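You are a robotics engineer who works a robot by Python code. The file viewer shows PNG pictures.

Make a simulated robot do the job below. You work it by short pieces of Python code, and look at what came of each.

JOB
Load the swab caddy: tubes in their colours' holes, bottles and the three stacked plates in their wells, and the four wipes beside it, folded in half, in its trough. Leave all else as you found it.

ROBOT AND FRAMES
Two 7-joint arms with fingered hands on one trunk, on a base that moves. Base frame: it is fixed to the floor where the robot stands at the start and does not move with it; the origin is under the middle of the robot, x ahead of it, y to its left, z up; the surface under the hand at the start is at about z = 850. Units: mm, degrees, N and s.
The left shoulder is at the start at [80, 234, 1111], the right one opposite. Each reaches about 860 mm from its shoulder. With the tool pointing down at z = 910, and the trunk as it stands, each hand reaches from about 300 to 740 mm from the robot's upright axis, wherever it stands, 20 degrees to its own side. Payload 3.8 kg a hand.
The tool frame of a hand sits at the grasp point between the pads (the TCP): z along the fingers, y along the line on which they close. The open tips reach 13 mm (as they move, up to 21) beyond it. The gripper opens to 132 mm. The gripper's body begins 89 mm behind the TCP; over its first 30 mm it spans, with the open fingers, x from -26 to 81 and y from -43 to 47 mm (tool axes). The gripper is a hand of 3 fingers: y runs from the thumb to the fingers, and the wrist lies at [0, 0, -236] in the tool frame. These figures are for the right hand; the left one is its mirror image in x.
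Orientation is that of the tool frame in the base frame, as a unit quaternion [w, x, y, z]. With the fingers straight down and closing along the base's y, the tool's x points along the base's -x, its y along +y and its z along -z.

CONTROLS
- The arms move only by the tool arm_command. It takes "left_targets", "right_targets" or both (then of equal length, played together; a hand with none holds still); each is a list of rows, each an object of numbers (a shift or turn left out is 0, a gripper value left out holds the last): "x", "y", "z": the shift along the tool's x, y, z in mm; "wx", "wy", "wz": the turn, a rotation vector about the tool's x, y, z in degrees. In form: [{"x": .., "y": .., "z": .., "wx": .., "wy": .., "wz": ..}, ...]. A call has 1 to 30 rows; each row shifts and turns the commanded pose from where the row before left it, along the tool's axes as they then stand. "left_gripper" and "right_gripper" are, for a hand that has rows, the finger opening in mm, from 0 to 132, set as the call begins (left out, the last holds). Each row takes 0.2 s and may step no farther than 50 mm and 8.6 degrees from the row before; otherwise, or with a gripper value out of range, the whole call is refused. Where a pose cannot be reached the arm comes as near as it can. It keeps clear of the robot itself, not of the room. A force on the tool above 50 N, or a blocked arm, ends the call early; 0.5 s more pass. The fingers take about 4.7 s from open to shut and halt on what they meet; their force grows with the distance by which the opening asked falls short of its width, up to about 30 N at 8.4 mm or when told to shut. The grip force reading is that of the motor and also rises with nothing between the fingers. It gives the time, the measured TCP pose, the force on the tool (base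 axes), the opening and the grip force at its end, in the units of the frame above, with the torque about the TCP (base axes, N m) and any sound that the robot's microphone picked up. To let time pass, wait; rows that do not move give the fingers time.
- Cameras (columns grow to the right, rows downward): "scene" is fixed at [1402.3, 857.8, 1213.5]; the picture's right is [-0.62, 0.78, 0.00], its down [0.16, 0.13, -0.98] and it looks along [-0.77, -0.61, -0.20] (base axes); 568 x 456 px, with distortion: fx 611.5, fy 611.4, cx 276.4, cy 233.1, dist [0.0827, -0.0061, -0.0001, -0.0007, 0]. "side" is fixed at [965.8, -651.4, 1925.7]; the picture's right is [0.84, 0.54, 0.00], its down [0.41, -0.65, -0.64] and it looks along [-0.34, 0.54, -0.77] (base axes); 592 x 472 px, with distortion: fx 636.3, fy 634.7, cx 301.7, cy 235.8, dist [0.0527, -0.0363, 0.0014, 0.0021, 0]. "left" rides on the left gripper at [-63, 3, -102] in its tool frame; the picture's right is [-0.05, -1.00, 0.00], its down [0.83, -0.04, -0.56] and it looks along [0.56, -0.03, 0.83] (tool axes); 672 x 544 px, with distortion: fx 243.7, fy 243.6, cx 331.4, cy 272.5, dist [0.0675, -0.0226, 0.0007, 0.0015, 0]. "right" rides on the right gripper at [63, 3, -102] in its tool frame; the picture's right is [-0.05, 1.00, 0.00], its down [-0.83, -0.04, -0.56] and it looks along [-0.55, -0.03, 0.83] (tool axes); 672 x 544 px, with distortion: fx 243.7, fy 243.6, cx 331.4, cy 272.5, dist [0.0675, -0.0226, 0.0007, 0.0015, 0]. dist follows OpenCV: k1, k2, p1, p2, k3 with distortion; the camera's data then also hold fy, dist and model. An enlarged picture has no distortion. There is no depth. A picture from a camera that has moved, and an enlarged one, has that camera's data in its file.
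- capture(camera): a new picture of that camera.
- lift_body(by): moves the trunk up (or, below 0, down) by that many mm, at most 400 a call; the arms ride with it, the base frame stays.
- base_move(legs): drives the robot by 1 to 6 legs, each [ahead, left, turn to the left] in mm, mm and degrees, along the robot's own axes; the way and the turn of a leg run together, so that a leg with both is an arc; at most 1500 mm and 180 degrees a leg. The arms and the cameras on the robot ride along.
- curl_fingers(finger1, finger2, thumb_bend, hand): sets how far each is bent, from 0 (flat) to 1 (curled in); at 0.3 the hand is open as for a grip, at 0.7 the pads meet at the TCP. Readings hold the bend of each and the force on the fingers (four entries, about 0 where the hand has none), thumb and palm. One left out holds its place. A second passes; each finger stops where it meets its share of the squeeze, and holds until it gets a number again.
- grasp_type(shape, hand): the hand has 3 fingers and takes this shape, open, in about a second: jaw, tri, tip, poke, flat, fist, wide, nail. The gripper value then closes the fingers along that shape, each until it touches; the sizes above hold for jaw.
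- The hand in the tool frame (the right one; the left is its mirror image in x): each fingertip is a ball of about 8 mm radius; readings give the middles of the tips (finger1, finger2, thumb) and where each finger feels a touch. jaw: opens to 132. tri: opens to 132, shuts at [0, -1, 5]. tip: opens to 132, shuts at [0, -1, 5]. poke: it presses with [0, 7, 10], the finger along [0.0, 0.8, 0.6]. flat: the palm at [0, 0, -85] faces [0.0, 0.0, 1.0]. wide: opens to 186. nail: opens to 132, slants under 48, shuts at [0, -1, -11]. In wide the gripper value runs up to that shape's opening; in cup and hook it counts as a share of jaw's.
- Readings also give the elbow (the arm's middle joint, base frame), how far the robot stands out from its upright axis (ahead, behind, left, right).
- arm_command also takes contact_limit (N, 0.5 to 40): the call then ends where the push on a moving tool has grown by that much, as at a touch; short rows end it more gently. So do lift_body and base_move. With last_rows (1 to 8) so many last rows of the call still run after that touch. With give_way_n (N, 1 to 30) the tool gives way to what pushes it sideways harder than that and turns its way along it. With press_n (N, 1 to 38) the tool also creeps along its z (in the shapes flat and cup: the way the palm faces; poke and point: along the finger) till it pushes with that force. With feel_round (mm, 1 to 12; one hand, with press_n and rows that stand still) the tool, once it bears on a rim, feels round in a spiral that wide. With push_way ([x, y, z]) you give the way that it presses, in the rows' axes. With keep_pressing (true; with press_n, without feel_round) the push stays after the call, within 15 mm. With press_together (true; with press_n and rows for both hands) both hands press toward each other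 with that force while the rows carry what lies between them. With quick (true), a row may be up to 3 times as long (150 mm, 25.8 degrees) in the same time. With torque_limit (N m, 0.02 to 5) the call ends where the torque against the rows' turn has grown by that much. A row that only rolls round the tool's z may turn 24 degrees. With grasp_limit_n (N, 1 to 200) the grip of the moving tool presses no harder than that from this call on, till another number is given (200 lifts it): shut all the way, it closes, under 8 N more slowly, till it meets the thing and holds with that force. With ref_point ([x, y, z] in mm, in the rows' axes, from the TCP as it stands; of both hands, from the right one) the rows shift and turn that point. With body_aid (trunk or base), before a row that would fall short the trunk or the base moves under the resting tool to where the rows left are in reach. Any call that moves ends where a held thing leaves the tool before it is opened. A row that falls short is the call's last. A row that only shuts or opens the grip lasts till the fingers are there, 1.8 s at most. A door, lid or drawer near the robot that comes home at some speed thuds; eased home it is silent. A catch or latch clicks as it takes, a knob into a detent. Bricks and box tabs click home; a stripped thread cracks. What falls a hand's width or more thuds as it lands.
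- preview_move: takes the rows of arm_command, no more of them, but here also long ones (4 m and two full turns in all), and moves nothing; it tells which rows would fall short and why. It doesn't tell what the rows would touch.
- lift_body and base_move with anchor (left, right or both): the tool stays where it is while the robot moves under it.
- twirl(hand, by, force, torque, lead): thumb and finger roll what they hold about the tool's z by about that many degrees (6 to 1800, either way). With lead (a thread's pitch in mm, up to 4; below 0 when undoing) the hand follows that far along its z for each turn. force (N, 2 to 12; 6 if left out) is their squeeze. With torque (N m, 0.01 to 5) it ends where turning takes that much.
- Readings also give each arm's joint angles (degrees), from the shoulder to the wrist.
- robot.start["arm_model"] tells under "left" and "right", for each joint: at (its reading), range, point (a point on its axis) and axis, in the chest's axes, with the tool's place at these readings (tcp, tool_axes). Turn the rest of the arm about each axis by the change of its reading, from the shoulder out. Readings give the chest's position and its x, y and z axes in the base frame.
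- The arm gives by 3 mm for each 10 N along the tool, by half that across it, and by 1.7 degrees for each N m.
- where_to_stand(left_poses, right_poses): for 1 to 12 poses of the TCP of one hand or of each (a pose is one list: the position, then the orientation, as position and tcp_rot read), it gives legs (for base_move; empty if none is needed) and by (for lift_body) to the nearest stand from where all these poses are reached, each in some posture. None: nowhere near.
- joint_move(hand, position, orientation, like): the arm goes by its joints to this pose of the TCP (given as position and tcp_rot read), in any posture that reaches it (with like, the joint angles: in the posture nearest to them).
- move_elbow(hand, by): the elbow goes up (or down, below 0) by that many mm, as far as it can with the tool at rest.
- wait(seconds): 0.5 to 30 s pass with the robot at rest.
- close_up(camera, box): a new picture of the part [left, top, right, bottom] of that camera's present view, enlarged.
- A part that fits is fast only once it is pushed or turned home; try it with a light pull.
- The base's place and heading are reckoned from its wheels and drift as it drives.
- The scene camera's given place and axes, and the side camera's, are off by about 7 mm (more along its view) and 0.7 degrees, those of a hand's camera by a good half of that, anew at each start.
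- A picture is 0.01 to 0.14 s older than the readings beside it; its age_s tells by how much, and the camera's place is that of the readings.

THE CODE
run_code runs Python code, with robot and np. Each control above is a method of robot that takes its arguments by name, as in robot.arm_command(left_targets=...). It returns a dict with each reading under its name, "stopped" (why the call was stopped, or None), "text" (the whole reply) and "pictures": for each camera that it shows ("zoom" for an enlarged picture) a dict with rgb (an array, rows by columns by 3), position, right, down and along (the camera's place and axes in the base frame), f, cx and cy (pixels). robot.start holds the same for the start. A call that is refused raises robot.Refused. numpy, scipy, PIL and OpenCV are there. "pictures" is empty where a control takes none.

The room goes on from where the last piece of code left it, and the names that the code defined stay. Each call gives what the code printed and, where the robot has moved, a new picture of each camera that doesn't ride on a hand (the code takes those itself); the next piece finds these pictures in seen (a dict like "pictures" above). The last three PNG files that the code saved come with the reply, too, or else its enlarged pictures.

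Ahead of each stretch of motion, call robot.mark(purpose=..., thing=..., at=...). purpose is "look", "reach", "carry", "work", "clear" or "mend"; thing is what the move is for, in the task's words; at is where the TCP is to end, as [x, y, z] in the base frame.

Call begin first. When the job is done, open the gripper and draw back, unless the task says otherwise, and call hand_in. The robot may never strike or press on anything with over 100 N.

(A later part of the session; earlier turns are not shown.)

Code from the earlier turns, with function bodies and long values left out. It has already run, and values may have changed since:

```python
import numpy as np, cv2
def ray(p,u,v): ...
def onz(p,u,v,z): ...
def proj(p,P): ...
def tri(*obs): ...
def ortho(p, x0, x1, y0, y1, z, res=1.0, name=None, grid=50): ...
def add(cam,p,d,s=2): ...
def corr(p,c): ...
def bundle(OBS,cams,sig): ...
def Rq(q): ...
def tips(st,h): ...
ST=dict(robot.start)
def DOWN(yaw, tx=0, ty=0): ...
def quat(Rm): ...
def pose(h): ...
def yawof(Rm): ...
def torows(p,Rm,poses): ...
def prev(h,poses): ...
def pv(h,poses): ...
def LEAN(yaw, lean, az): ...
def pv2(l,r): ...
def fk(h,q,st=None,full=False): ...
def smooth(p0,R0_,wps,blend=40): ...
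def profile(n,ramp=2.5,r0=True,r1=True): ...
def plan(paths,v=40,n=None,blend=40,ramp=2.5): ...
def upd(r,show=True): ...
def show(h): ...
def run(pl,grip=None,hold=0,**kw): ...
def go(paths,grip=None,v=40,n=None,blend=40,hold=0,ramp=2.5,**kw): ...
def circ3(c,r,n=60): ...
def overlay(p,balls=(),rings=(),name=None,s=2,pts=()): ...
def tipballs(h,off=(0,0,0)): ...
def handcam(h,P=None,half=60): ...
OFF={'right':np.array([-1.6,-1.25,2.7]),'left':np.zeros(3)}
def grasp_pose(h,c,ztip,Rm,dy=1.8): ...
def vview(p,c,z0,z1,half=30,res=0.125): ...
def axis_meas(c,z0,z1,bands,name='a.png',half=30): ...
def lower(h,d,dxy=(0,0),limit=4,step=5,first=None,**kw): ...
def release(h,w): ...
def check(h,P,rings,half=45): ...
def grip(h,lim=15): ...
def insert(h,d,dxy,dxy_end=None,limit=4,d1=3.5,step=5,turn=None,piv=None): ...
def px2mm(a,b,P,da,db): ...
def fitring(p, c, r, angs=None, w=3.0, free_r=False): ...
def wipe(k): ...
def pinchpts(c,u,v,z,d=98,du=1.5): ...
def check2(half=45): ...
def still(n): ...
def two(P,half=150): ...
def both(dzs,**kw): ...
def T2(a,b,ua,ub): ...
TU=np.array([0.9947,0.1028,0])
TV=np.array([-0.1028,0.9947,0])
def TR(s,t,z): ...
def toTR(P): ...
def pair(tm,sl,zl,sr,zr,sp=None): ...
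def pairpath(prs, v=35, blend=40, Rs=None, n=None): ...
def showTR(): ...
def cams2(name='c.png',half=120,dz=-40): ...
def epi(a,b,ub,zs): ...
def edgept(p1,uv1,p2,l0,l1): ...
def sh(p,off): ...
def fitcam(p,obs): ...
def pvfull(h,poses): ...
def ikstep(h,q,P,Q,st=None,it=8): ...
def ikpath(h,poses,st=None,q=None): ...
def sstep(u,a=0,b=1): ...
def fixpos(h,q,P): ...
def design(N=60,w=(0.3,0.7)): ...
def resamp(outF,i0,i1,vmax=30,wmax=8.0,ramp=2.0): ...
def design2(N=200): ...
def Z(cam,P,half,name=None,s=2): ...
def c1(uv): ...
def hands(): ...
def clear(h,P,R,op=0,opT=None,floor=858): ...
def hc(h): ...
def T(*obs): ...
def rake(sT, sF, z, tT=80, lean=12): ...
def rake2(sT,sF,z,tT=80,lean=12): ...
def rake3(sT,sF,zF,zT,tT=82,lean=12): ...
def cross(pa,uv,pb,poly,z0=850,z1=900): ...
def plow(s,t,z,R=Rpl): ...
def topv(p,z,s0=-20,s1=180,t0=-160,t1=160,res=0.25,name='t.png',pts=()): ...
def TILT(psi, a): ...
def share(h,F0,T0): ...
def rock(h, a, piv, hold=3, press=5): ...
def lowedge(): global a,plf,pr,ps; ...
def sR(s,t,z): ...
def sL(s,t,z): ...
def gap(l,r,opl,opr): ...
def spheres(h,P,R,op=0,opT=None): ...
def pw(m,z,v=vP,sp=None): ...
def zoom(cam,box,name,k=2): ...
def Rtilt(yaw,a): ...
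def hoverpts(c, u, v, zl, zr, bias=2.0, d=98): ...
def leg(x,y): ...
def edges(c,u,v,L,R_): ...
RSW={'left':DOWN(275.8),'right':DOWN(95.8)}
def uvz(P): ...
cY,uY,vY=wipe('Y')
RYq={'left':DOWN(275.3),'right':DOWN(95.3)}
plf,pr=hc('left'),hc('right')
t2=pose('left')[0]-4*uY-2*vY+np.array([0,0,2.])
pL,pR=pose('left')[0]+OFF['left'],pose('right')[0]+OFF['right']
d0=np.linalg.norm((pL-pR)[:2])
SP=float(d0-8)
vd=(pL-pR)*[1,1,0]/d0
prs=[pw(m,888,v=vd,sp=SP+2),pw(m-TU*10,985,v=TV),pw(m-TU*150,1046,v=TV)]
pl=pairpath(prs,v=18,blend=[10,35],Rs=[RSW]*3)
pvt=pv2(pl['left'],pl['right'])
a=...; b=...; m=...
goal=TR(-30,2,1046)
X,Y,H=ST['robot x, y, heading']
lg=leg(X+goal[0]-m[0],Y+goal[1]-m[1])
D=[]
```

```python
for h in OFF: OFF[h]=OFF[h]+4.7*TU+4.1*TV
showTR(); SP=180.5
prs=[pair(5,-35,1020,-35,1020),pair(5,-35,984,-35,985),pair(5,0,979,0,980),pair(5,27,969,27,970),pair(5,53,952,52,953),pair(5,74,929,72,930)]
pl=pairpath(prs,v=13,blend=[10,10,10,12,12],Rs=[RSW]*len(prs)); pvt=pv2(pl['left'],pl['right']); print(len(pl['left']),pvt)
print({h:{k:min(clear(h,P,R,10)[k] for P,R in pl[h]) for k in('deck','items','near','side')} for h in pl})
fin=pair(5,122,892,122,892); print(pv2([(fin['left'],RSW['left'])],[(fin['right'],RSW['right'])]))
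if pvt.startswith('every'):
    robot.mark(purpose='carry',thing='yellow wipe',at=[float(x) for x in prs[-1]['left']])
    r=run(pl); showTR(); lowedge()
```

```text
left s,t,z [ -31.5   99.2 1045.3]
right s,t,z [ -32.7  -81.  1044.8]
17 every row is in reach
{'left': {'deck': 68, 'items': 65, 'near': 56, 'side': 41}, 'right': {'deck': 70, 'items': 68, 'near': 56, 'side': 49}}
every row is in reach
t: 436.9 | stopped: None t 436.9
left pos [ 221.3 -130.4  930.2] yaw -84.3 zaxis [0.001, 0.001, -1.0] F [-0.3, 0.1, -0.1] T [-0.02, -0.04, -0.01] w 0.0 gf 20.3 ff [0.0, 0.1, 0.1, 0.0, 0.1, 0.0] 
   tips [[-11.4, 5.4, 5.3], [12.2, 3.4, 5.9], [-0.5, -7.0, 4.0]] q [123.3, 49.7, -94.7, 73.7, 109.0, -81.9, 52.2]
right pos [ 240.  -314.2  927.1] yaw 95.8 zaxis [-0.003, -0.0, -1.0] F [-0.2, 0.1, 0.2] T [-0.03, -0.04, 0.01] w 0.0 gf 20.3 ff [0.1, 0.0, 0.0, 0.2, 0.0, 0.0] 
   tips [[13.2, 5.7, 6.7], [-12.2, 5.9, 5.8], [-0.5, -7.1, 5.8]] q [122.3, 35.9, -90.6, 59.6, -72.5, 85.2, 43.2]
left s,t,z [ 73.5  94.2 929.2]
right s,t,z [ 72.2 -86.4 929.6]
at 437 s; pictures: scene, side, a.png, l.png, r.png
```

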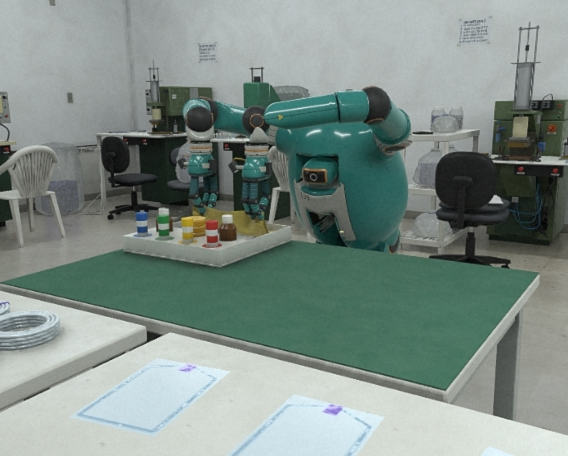

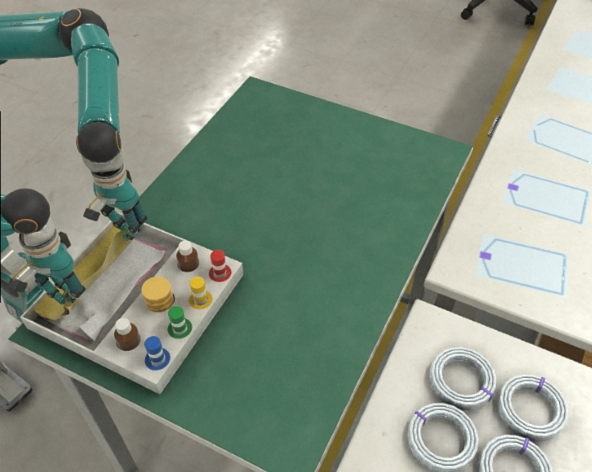

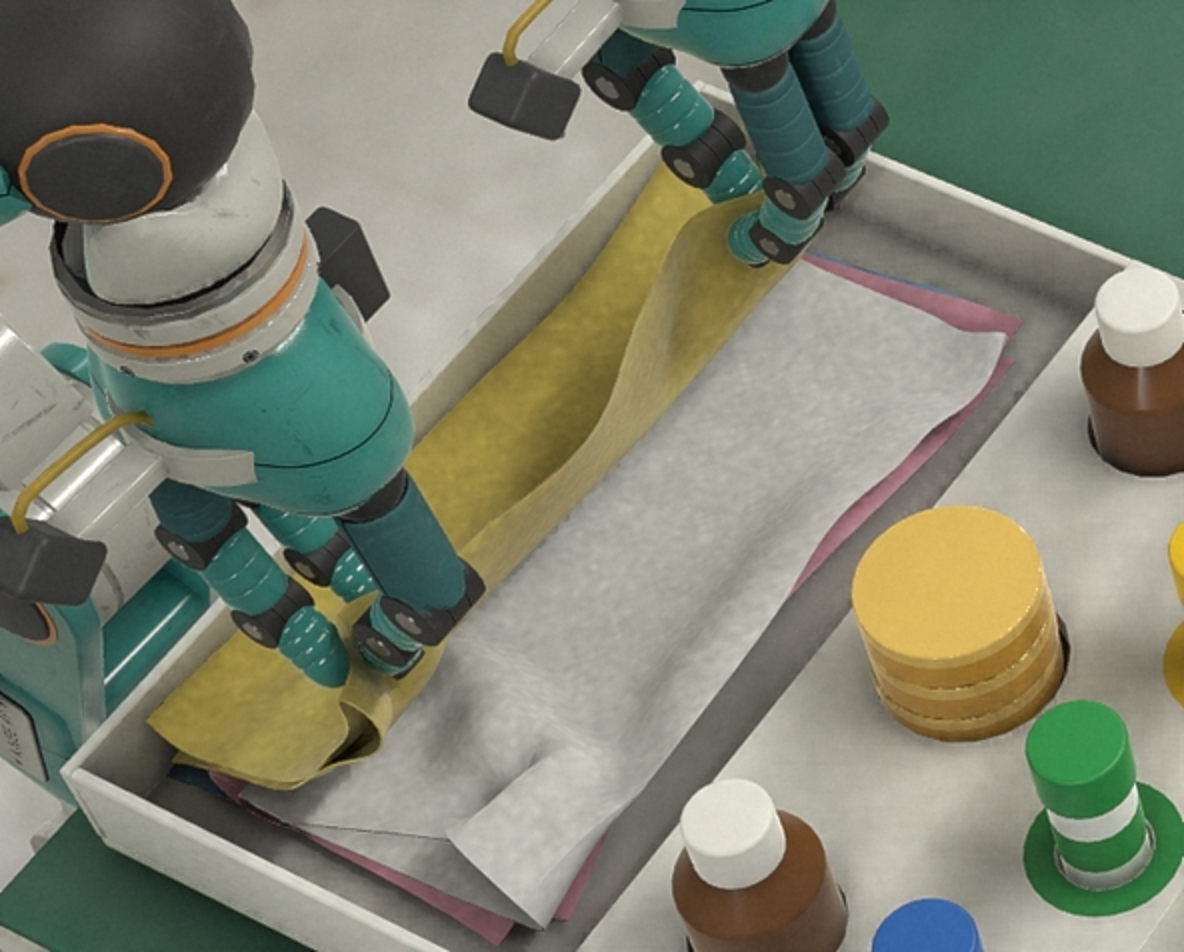

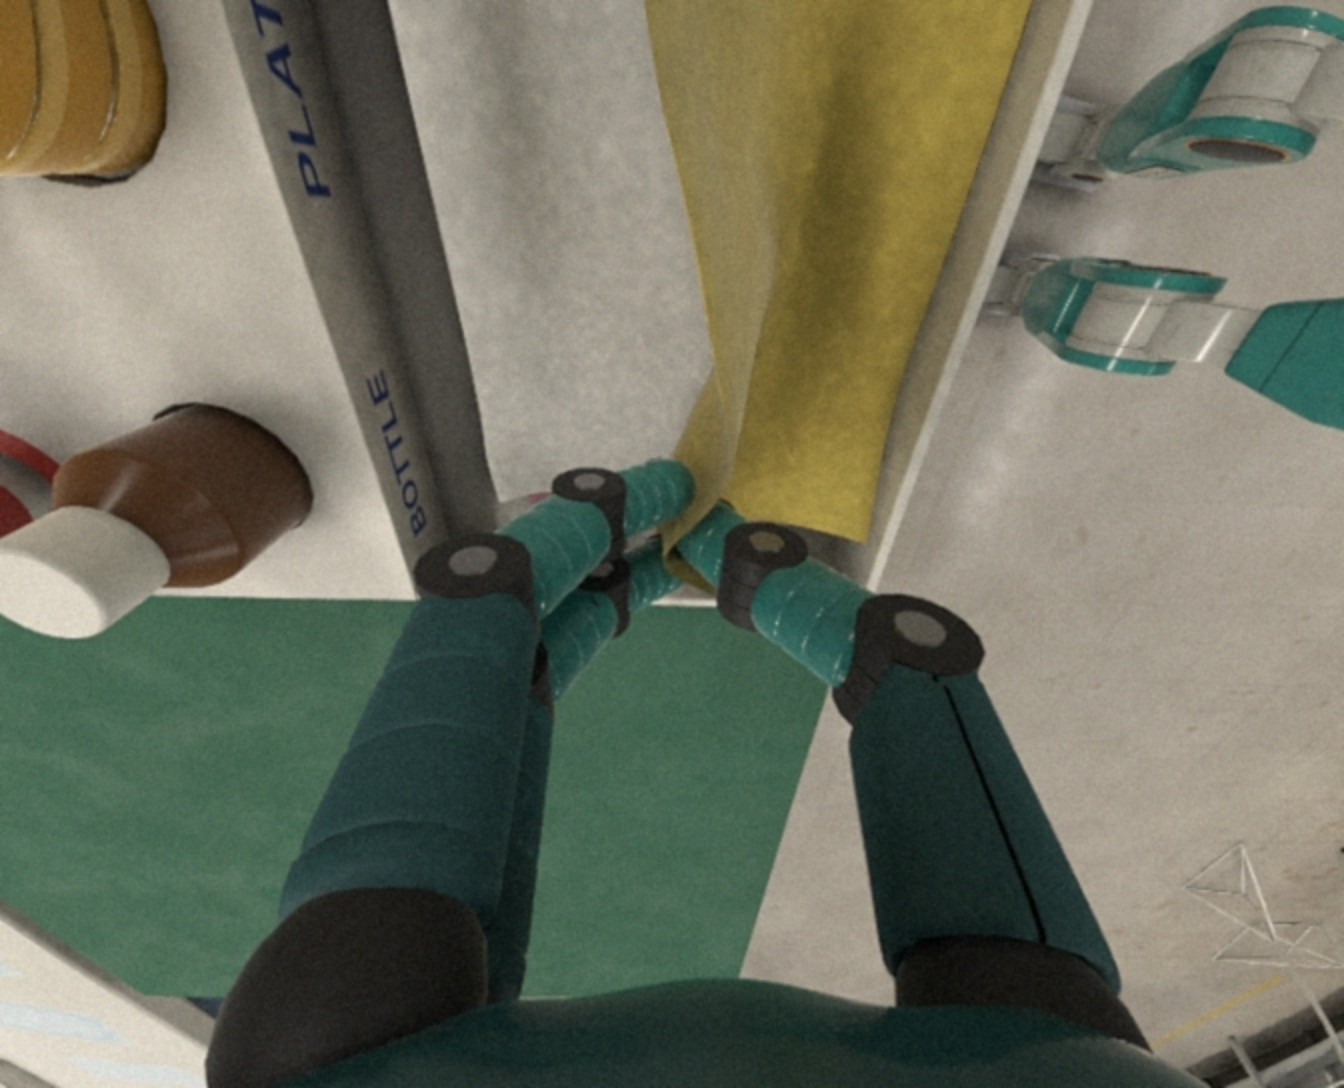

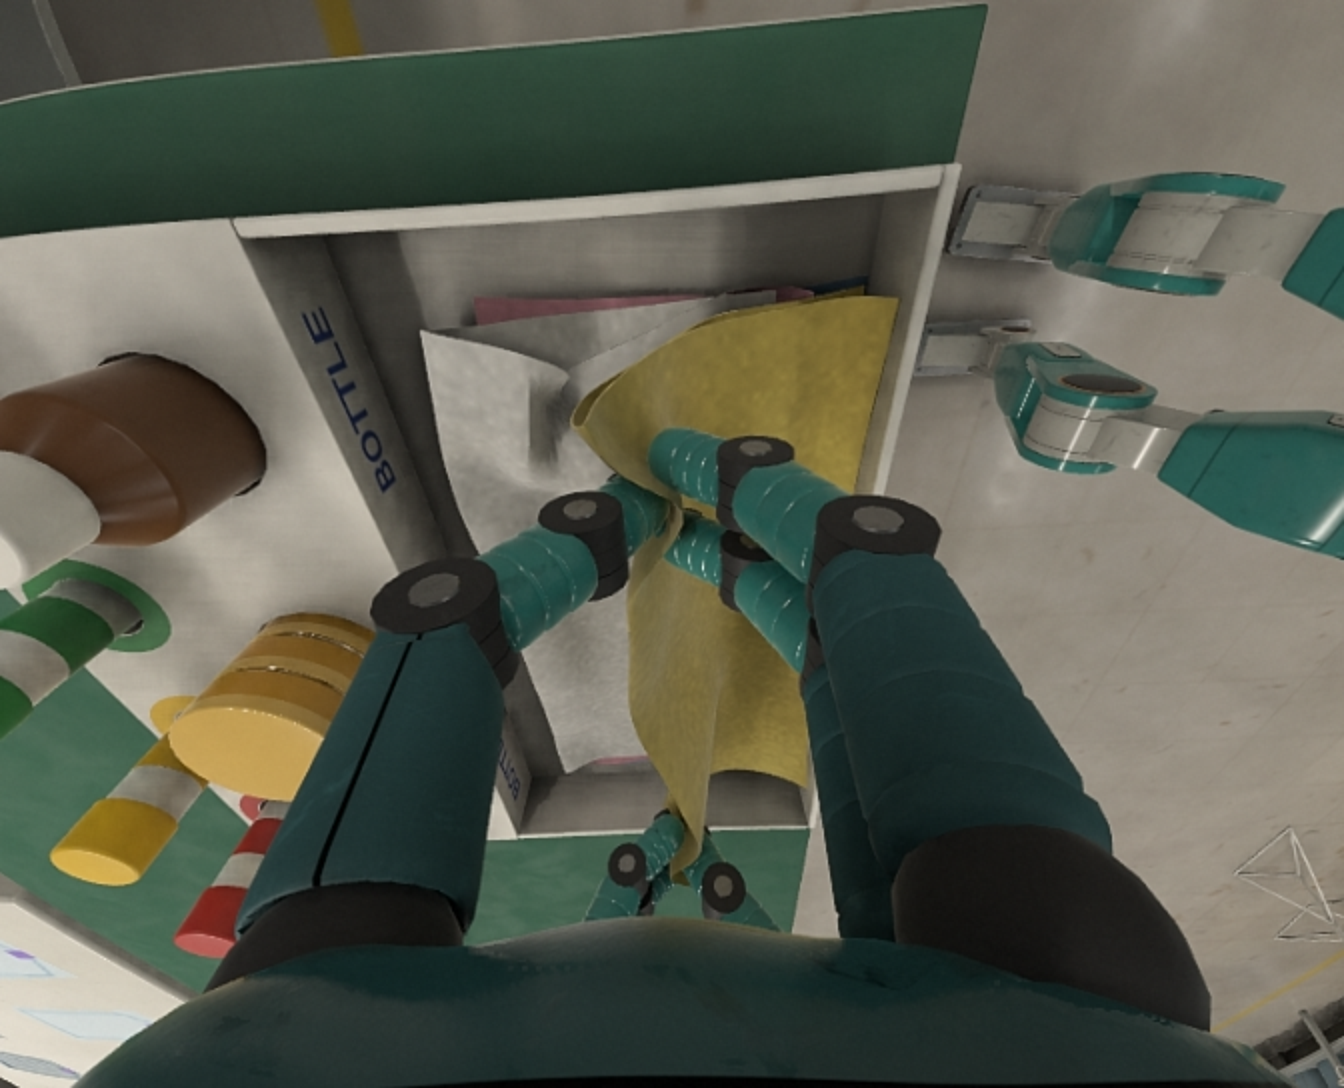

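```python
SP=182.5
prs=[pair(5,97,911,96,912),pair(5,118,891,118,893)]
pl=pairpath(prs,v=9,blend=10,Rs=[RSW]*2); pvt=pv2(pl['left'],pl['right']); print(len(pl['left']),pvt)
cl={h:{k:min(clear(h,P,R,10)[k] for P,R in pl[h]) for k in('deck','items','floor','side')} for h in pl}; print(cl,[clear(h,*pl[h][-1],25) for h in pl])
if min(min(c_['items'],c_['deck']) for c_ in cl.values())>=5:
    robot.mark(purpose='carry',thing='yellow wipe',at=[float(x) for x in prs[-1]['left']])
    r=run(pl); showTR(); lowedge()
```

```text
9 every row is in reach
{'left': {'deck': 10, 'items': 13, 'floor': 19, 'side': 26}, 'right': {'deck': 11, 'items': 15, 'floor': 21, 'side': 37}} [{'near': 72, 'side': 26, 'deck': 5, 'items': 9, 'floor': 19}, {'near': 73, 'side': 37, 'deck': 6, 'items': 11, 'floor': 21}]
t: 439.3 | stopped: None t 439.3
left pos [ 265.7 -123.9  892.4] yaw -84.3 zaxis [0.001, 0.001, -1.0] F [-0.3, 0.2, 0.1] T [-0.02, -0.03, -0.01] w 0.0 gf 20.2 ff [0.0, 0.0, 0.0, 0.0, 0.0, 0.0] 
   tips [[-11.4, 5.4, 5.3], [12.2, 3.4, 5.9], [-0.5, -7.0, 4.0]] q [119.2, 42.2, -96.1, 57.4, 109.2, -80.7, 42.7]
right pos [ 285.4 -309.6  891.1] yaw 95.9 zaxis [0.001, -0.001, -1.0] F [-0.1, -0.3, 0.2] T [0.05, -0.01, 0.01] w 0.0 gf 19.5 ff [0.1, 0.0, 0.1, 0.0, 0.0, 0.1] 
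   tips [[13.2, 5.7, 6.7], [-12.2, 5.9, 5.8], [-0.5, -7.1, 5.8]] q [118.6, 23.7, -90.9, 34.3, -73.4, 86.0, 29.7]
left s,t,z [118.4  96.1 891.4]
right s,t,z [117.8 -86.5 893.6]
at 439 s; pictures: scene, side, a.png, l.png, r.png
```

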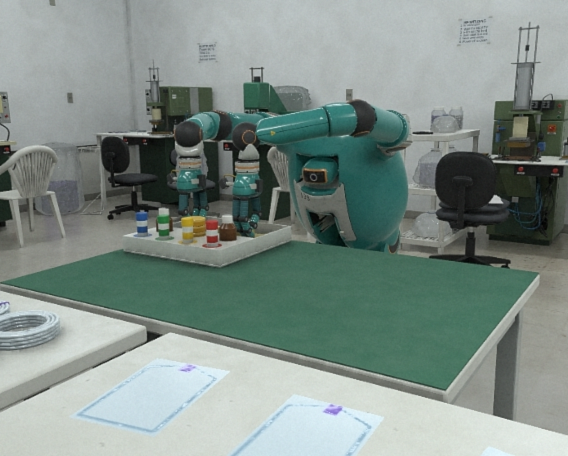

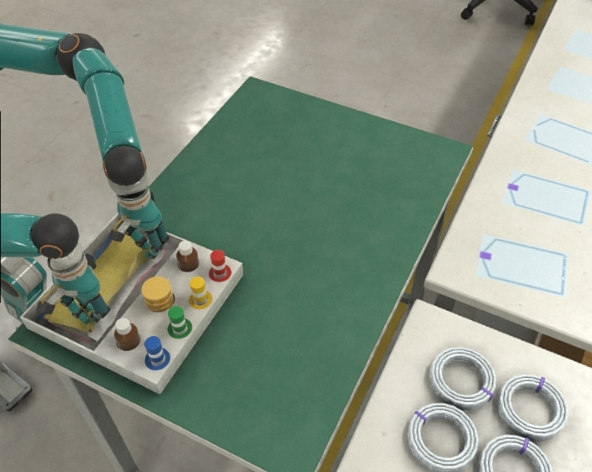

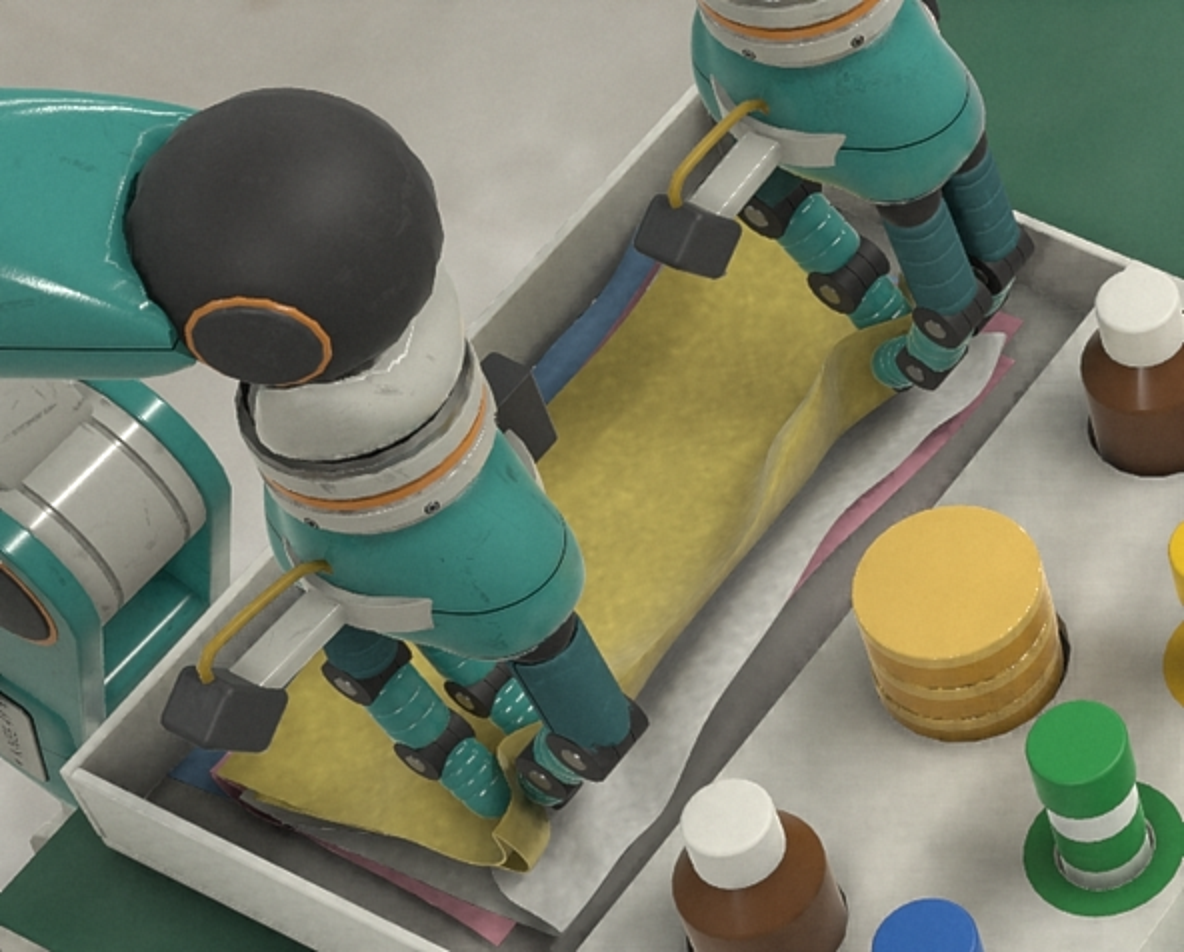

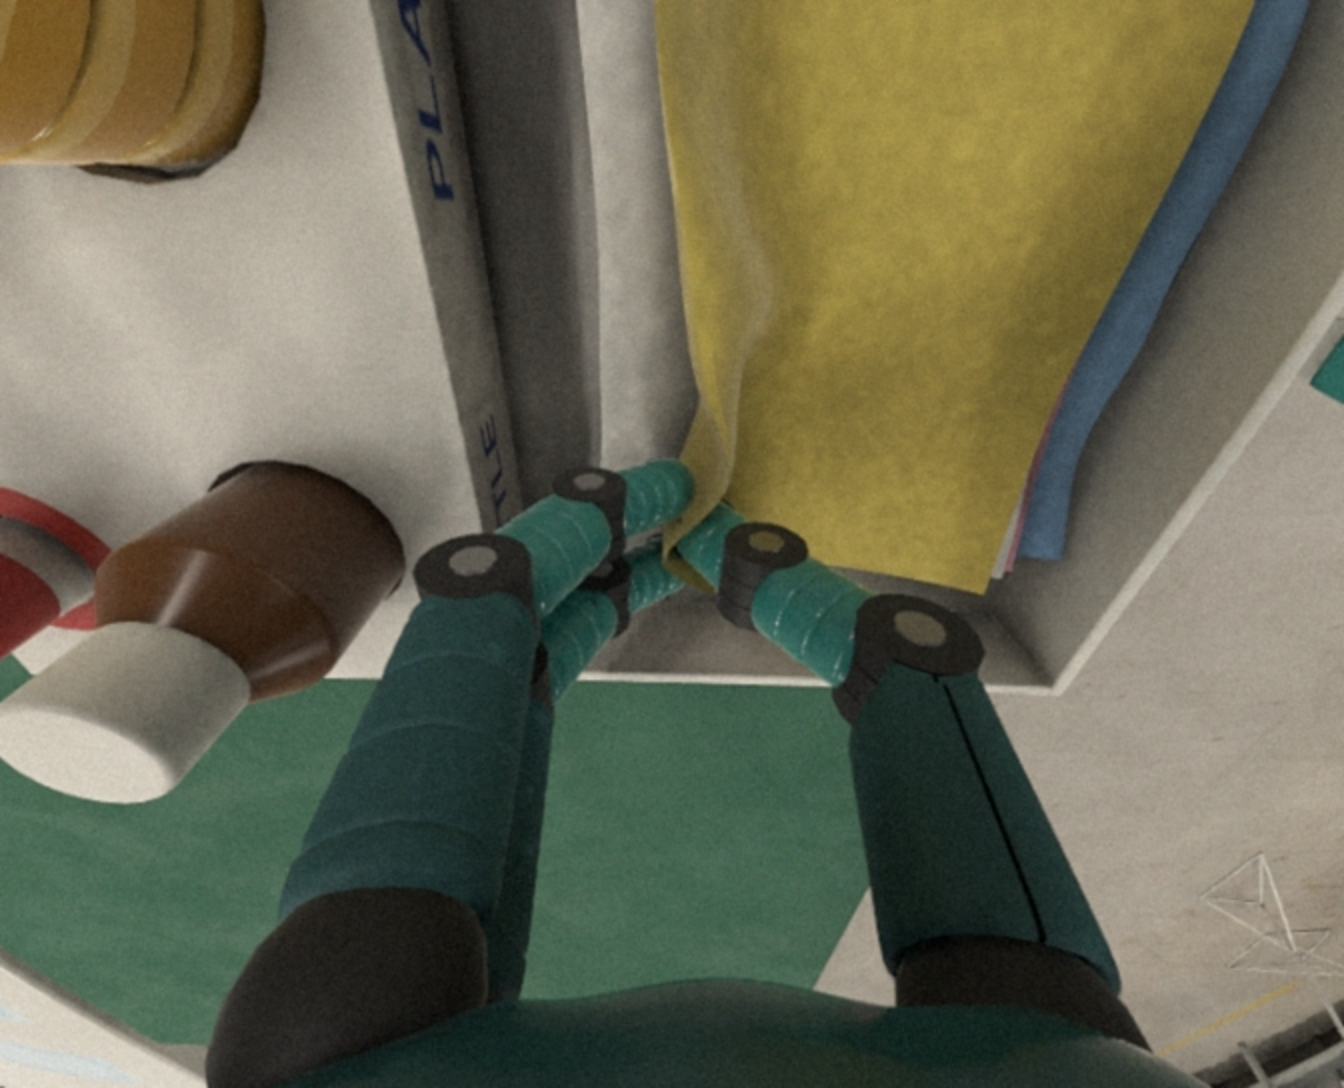

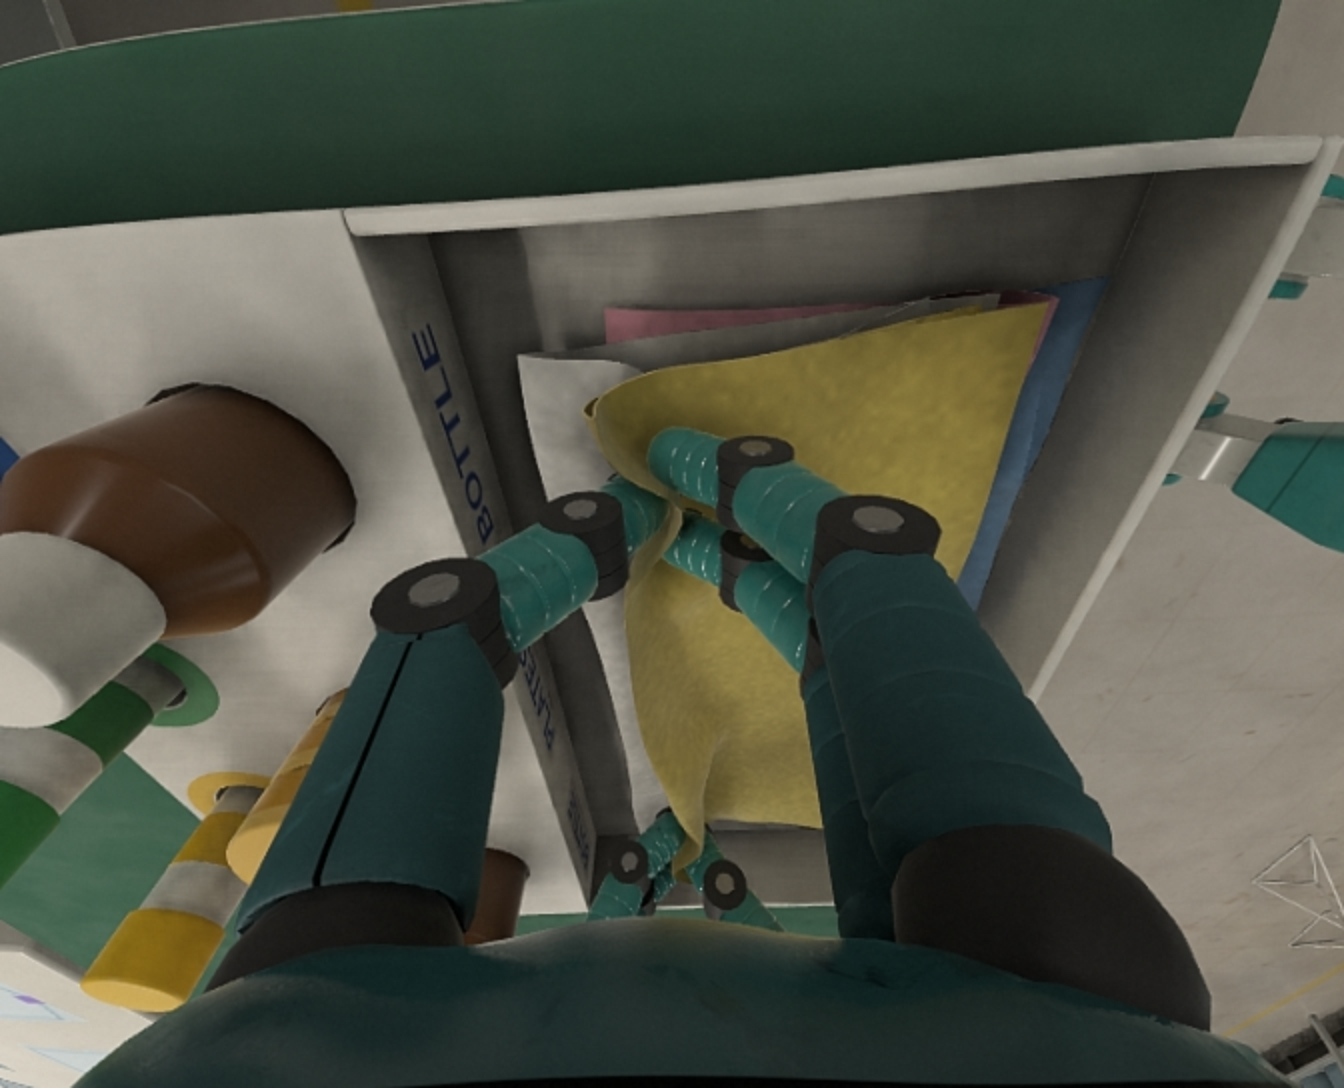

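```python
prs=[pair(5,120,896,120,897),pair(5,125,906,126,907),pair(5,128,918,129,918),pair(5,118,955,118,955)]
pl=pairpath(prs,v=8,blend=[2,4,6],Rs=[RSW]*4); print(len(pl['left']),pv2(pl['left'],pl['right']))
cl={h:[min(clear(h,P,R,25)[k] for k in('deck','items')) for P,R in pl[h]] for h in pl}; print(cl)
if min(min(v_) for v_ in cl.values())>=4:
    robot.mark(purpose='clear',thing='yellow wipe',at=[float(x) for x in prs[-1]['left']])
    r=upd(robot.arm_command(left_targets=still(1),right_targets=still(1),left_gripper=15,right_gripper=15))
    pl=pairpath(prs,v=8,blend=[2,4,6],Rs=[RSW]*4)
    r=run(pl); showTR(); lowedge()
```

```text
11 every row is in reach
{'left': [6, 7, 6, 8, 9, 13, 18, 22, 27, 30, 31], 'right': [7, 8, 7, 9, 10, 13, 18, 23, 28, 31, 32]}
t: 440.4 | stopped: None t 440.4
t: 443.1 | stopped: None t 443.1
left pos [ 265.1 -123.   956.2] yaw -84.2 zaxis [0.001, 0.001, -1.0] F [-0.1, 0.0, -0.2] T [0.0, -0.02, -0.01] w 16.6 gf 0.1 ff [0.0, 0.0, 0.1, 0.0, 0.0, 0.1] 
   tips [[-11.9, 15.6, 5.0], [12.3, 16.8, 5.3], [0.0, -16.9, 4.4]] q [123.7, 43.1, -93.2, 55.4, 109.9, -87.7, 41.7]
right pos [ 285.  -309.4  952.7] yaw 95.3 zaxis [0.0, -0.003, -1.0] F [-0.2, 0.2, 0.0] T [-0.03, -0.03, 0.01] w 16.3 gf 0.0 ff [0.0, 0.1, 0.0, 0.1, 0.1, 0.0] 
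   tips [[12.2, 16.2, 4.6], [-11.8, 15.3, 4.8], [1.1, -16.5, 4.7]] q [123.7, 23.6, -89.7, 30.8, -72.2, 92.0, 28.6]
left s,t,z [117.9  97.1 955.2]
right s,t,z [117.4 -86.3 955.2]
at 443 s; pictures: scene, side, a.png, l.png, r.png
```

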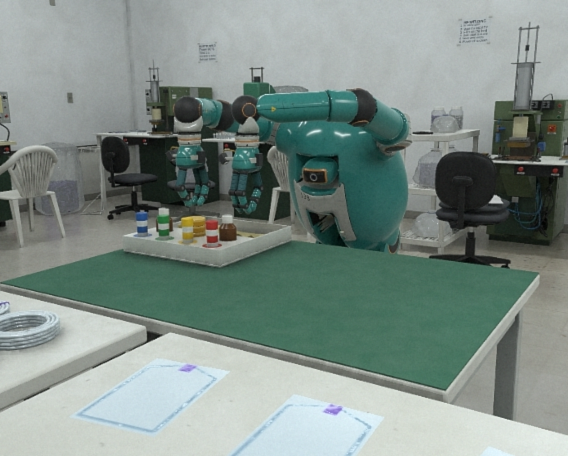

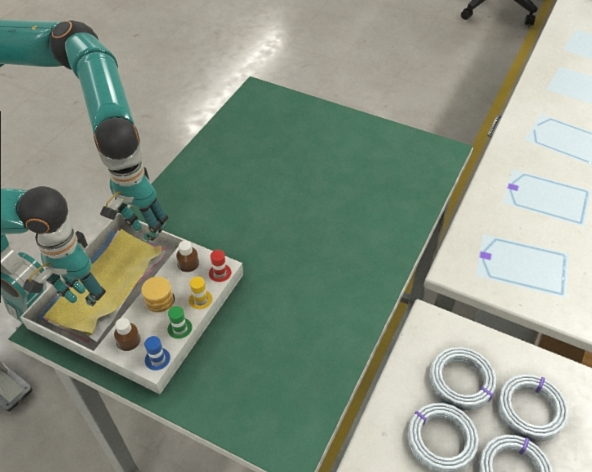

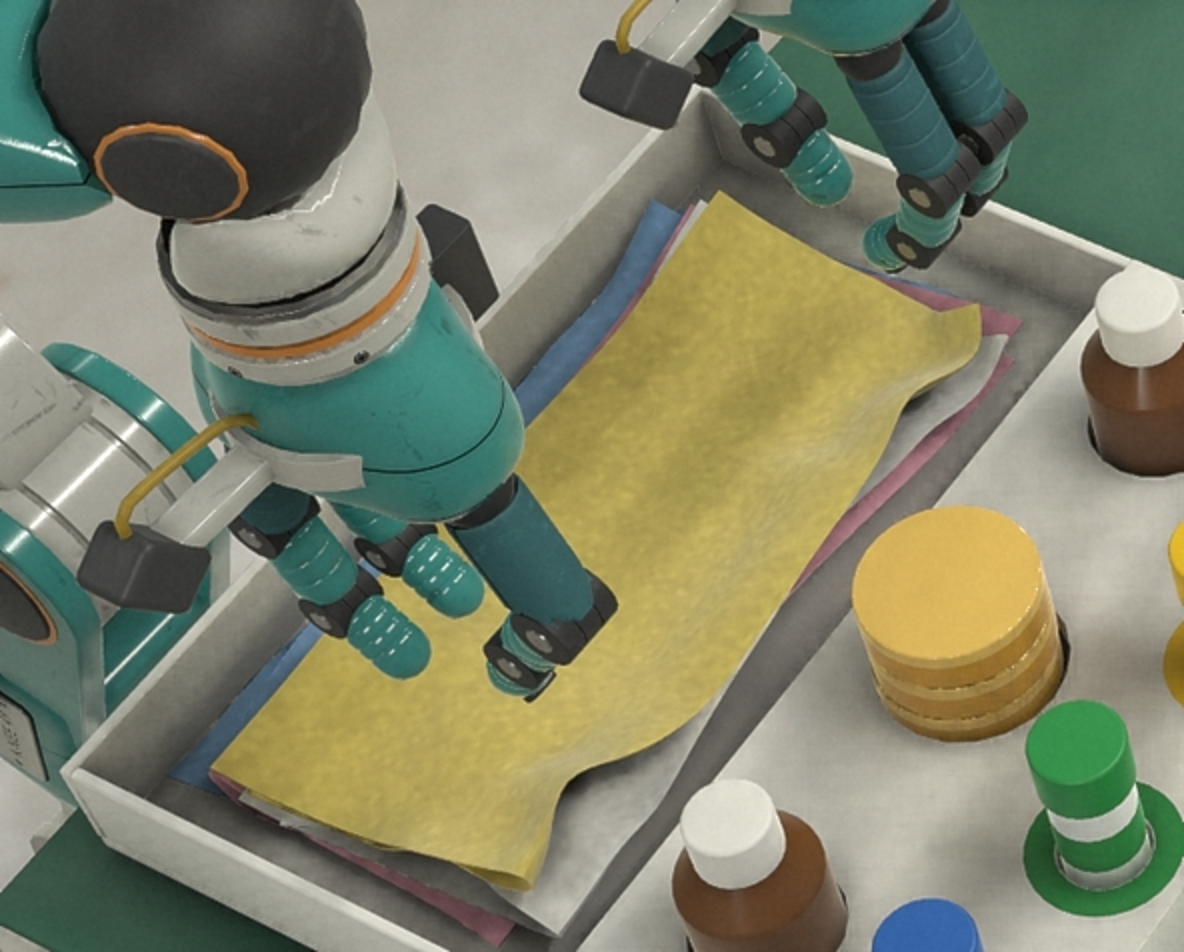

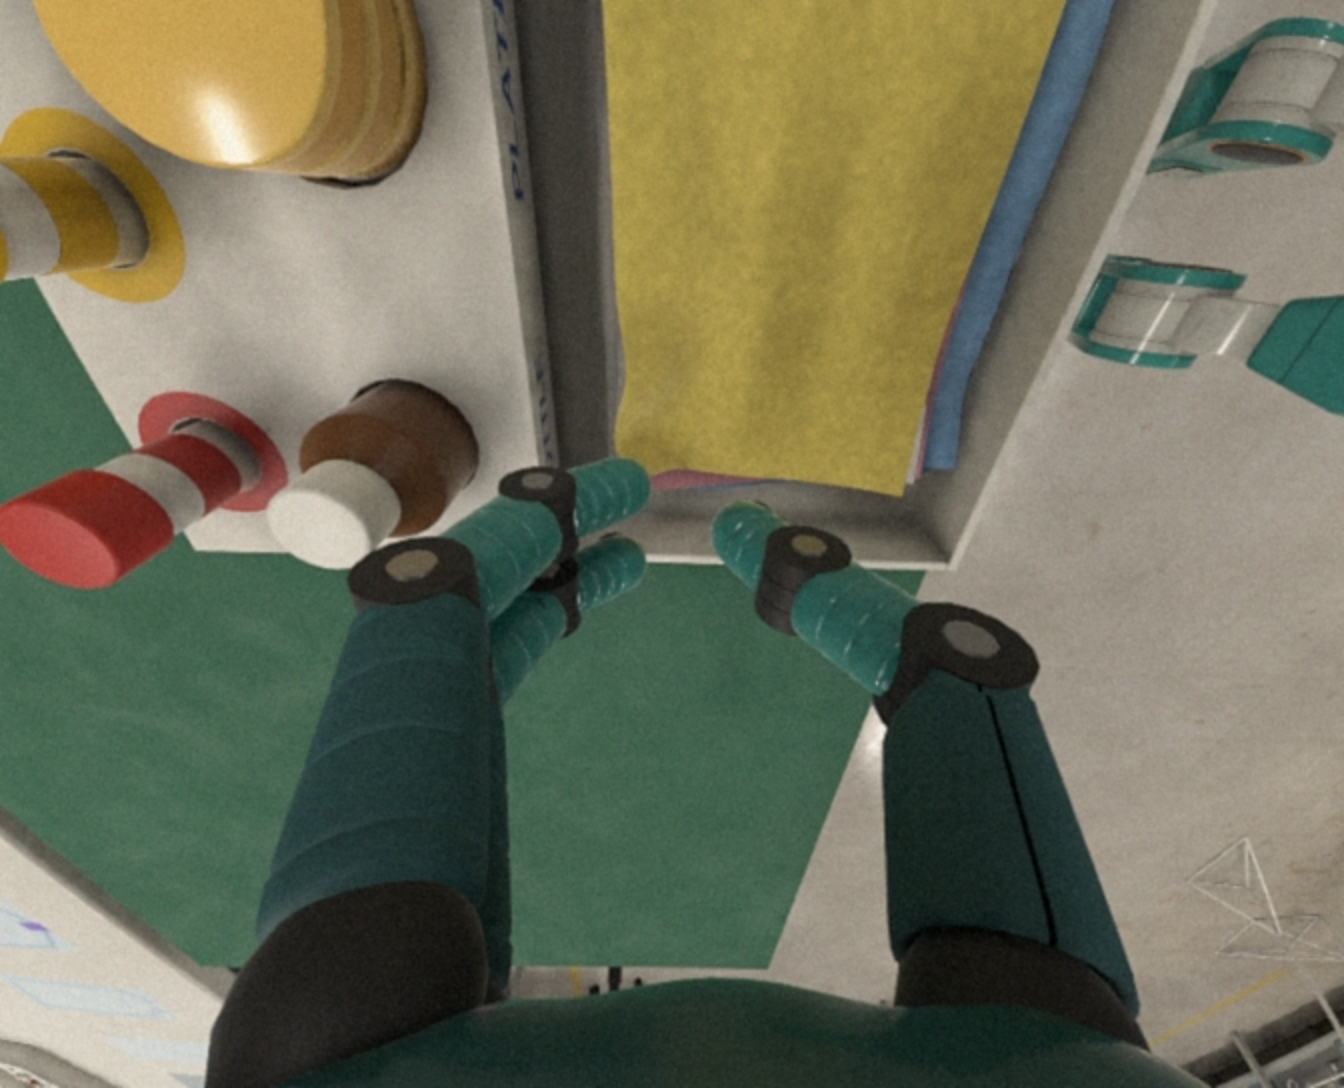

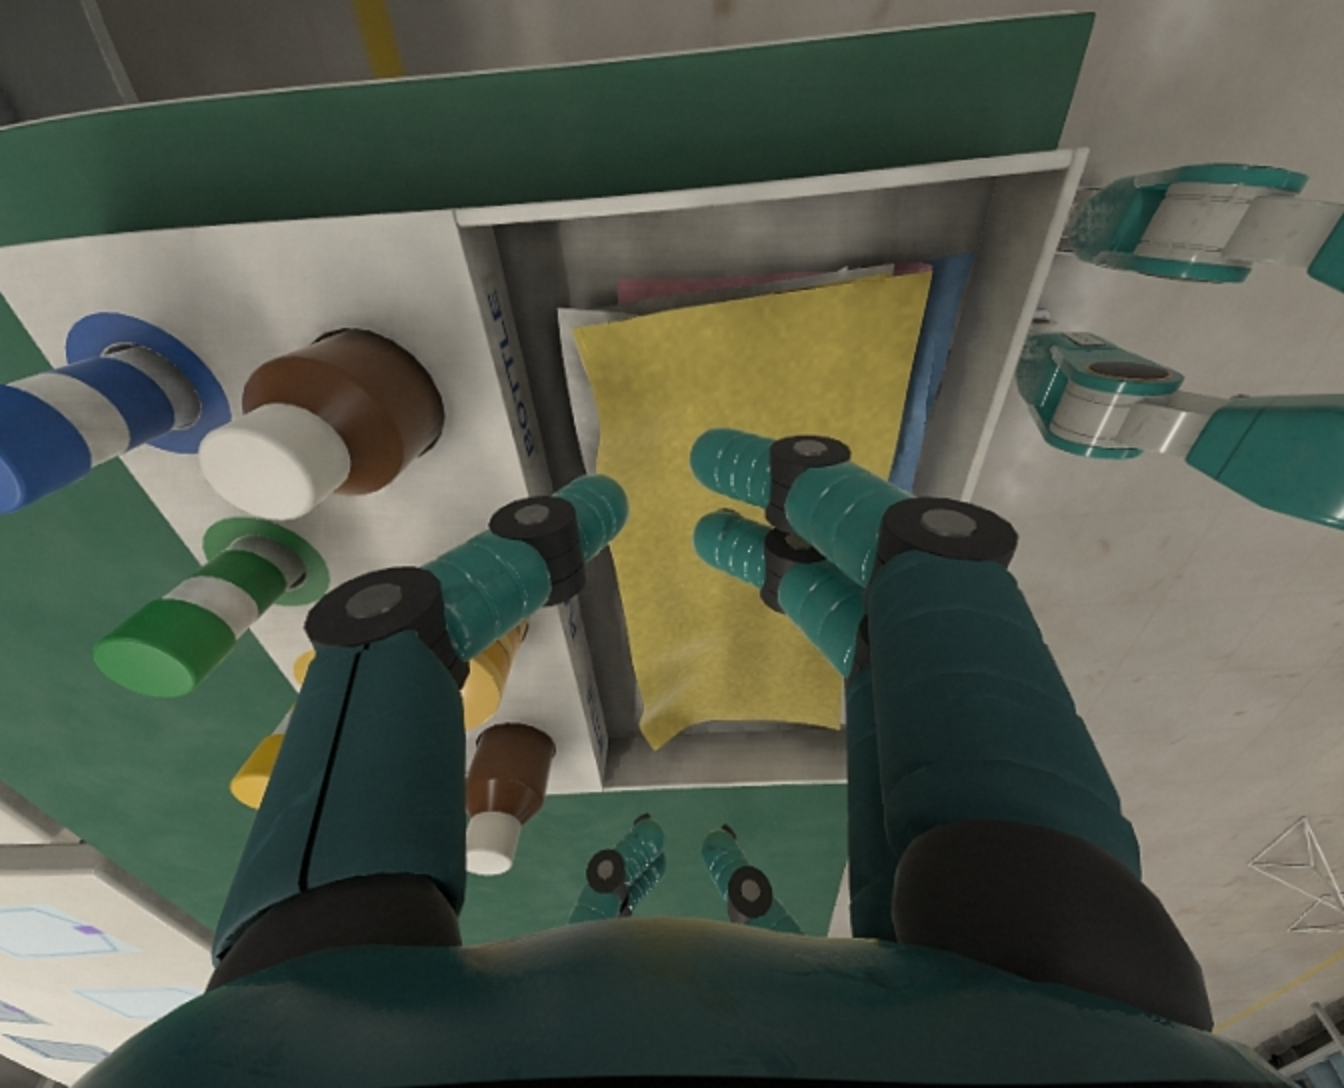

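```python
b=Z('scene',TR(100,0,890),130,'b.png'); c=Z('side',TR(80,-100,875),65,'c.png')
for nm,ua,p,ub in (('foldL',(979,305),pr,(655,751)),('foldR',(529,887),pr,(573,327)),('cornerR',(212,769),pr,(932,271)),('cornerL',(720,191),plf,(901,496))):
    print(nm,T((a,ua),(p,ub)))
d=Z('side',TR(80,100,875),65,'d.png')
```

```text
foldL (array([131.7, 111.2, 887.7]), [3.6, 3.6])
foldR (array([ 141.7, -122.2,  898.3]), [0.1, 0.1])
cornerR (array([  38.5, -130.7,  899.6]), [1.6, 1.6])
cornerL (array([ 21.4, 122.8, 879.4]), [1.5, 1.5])
at 443 s; pictures: b.png, c.png, d.png
```

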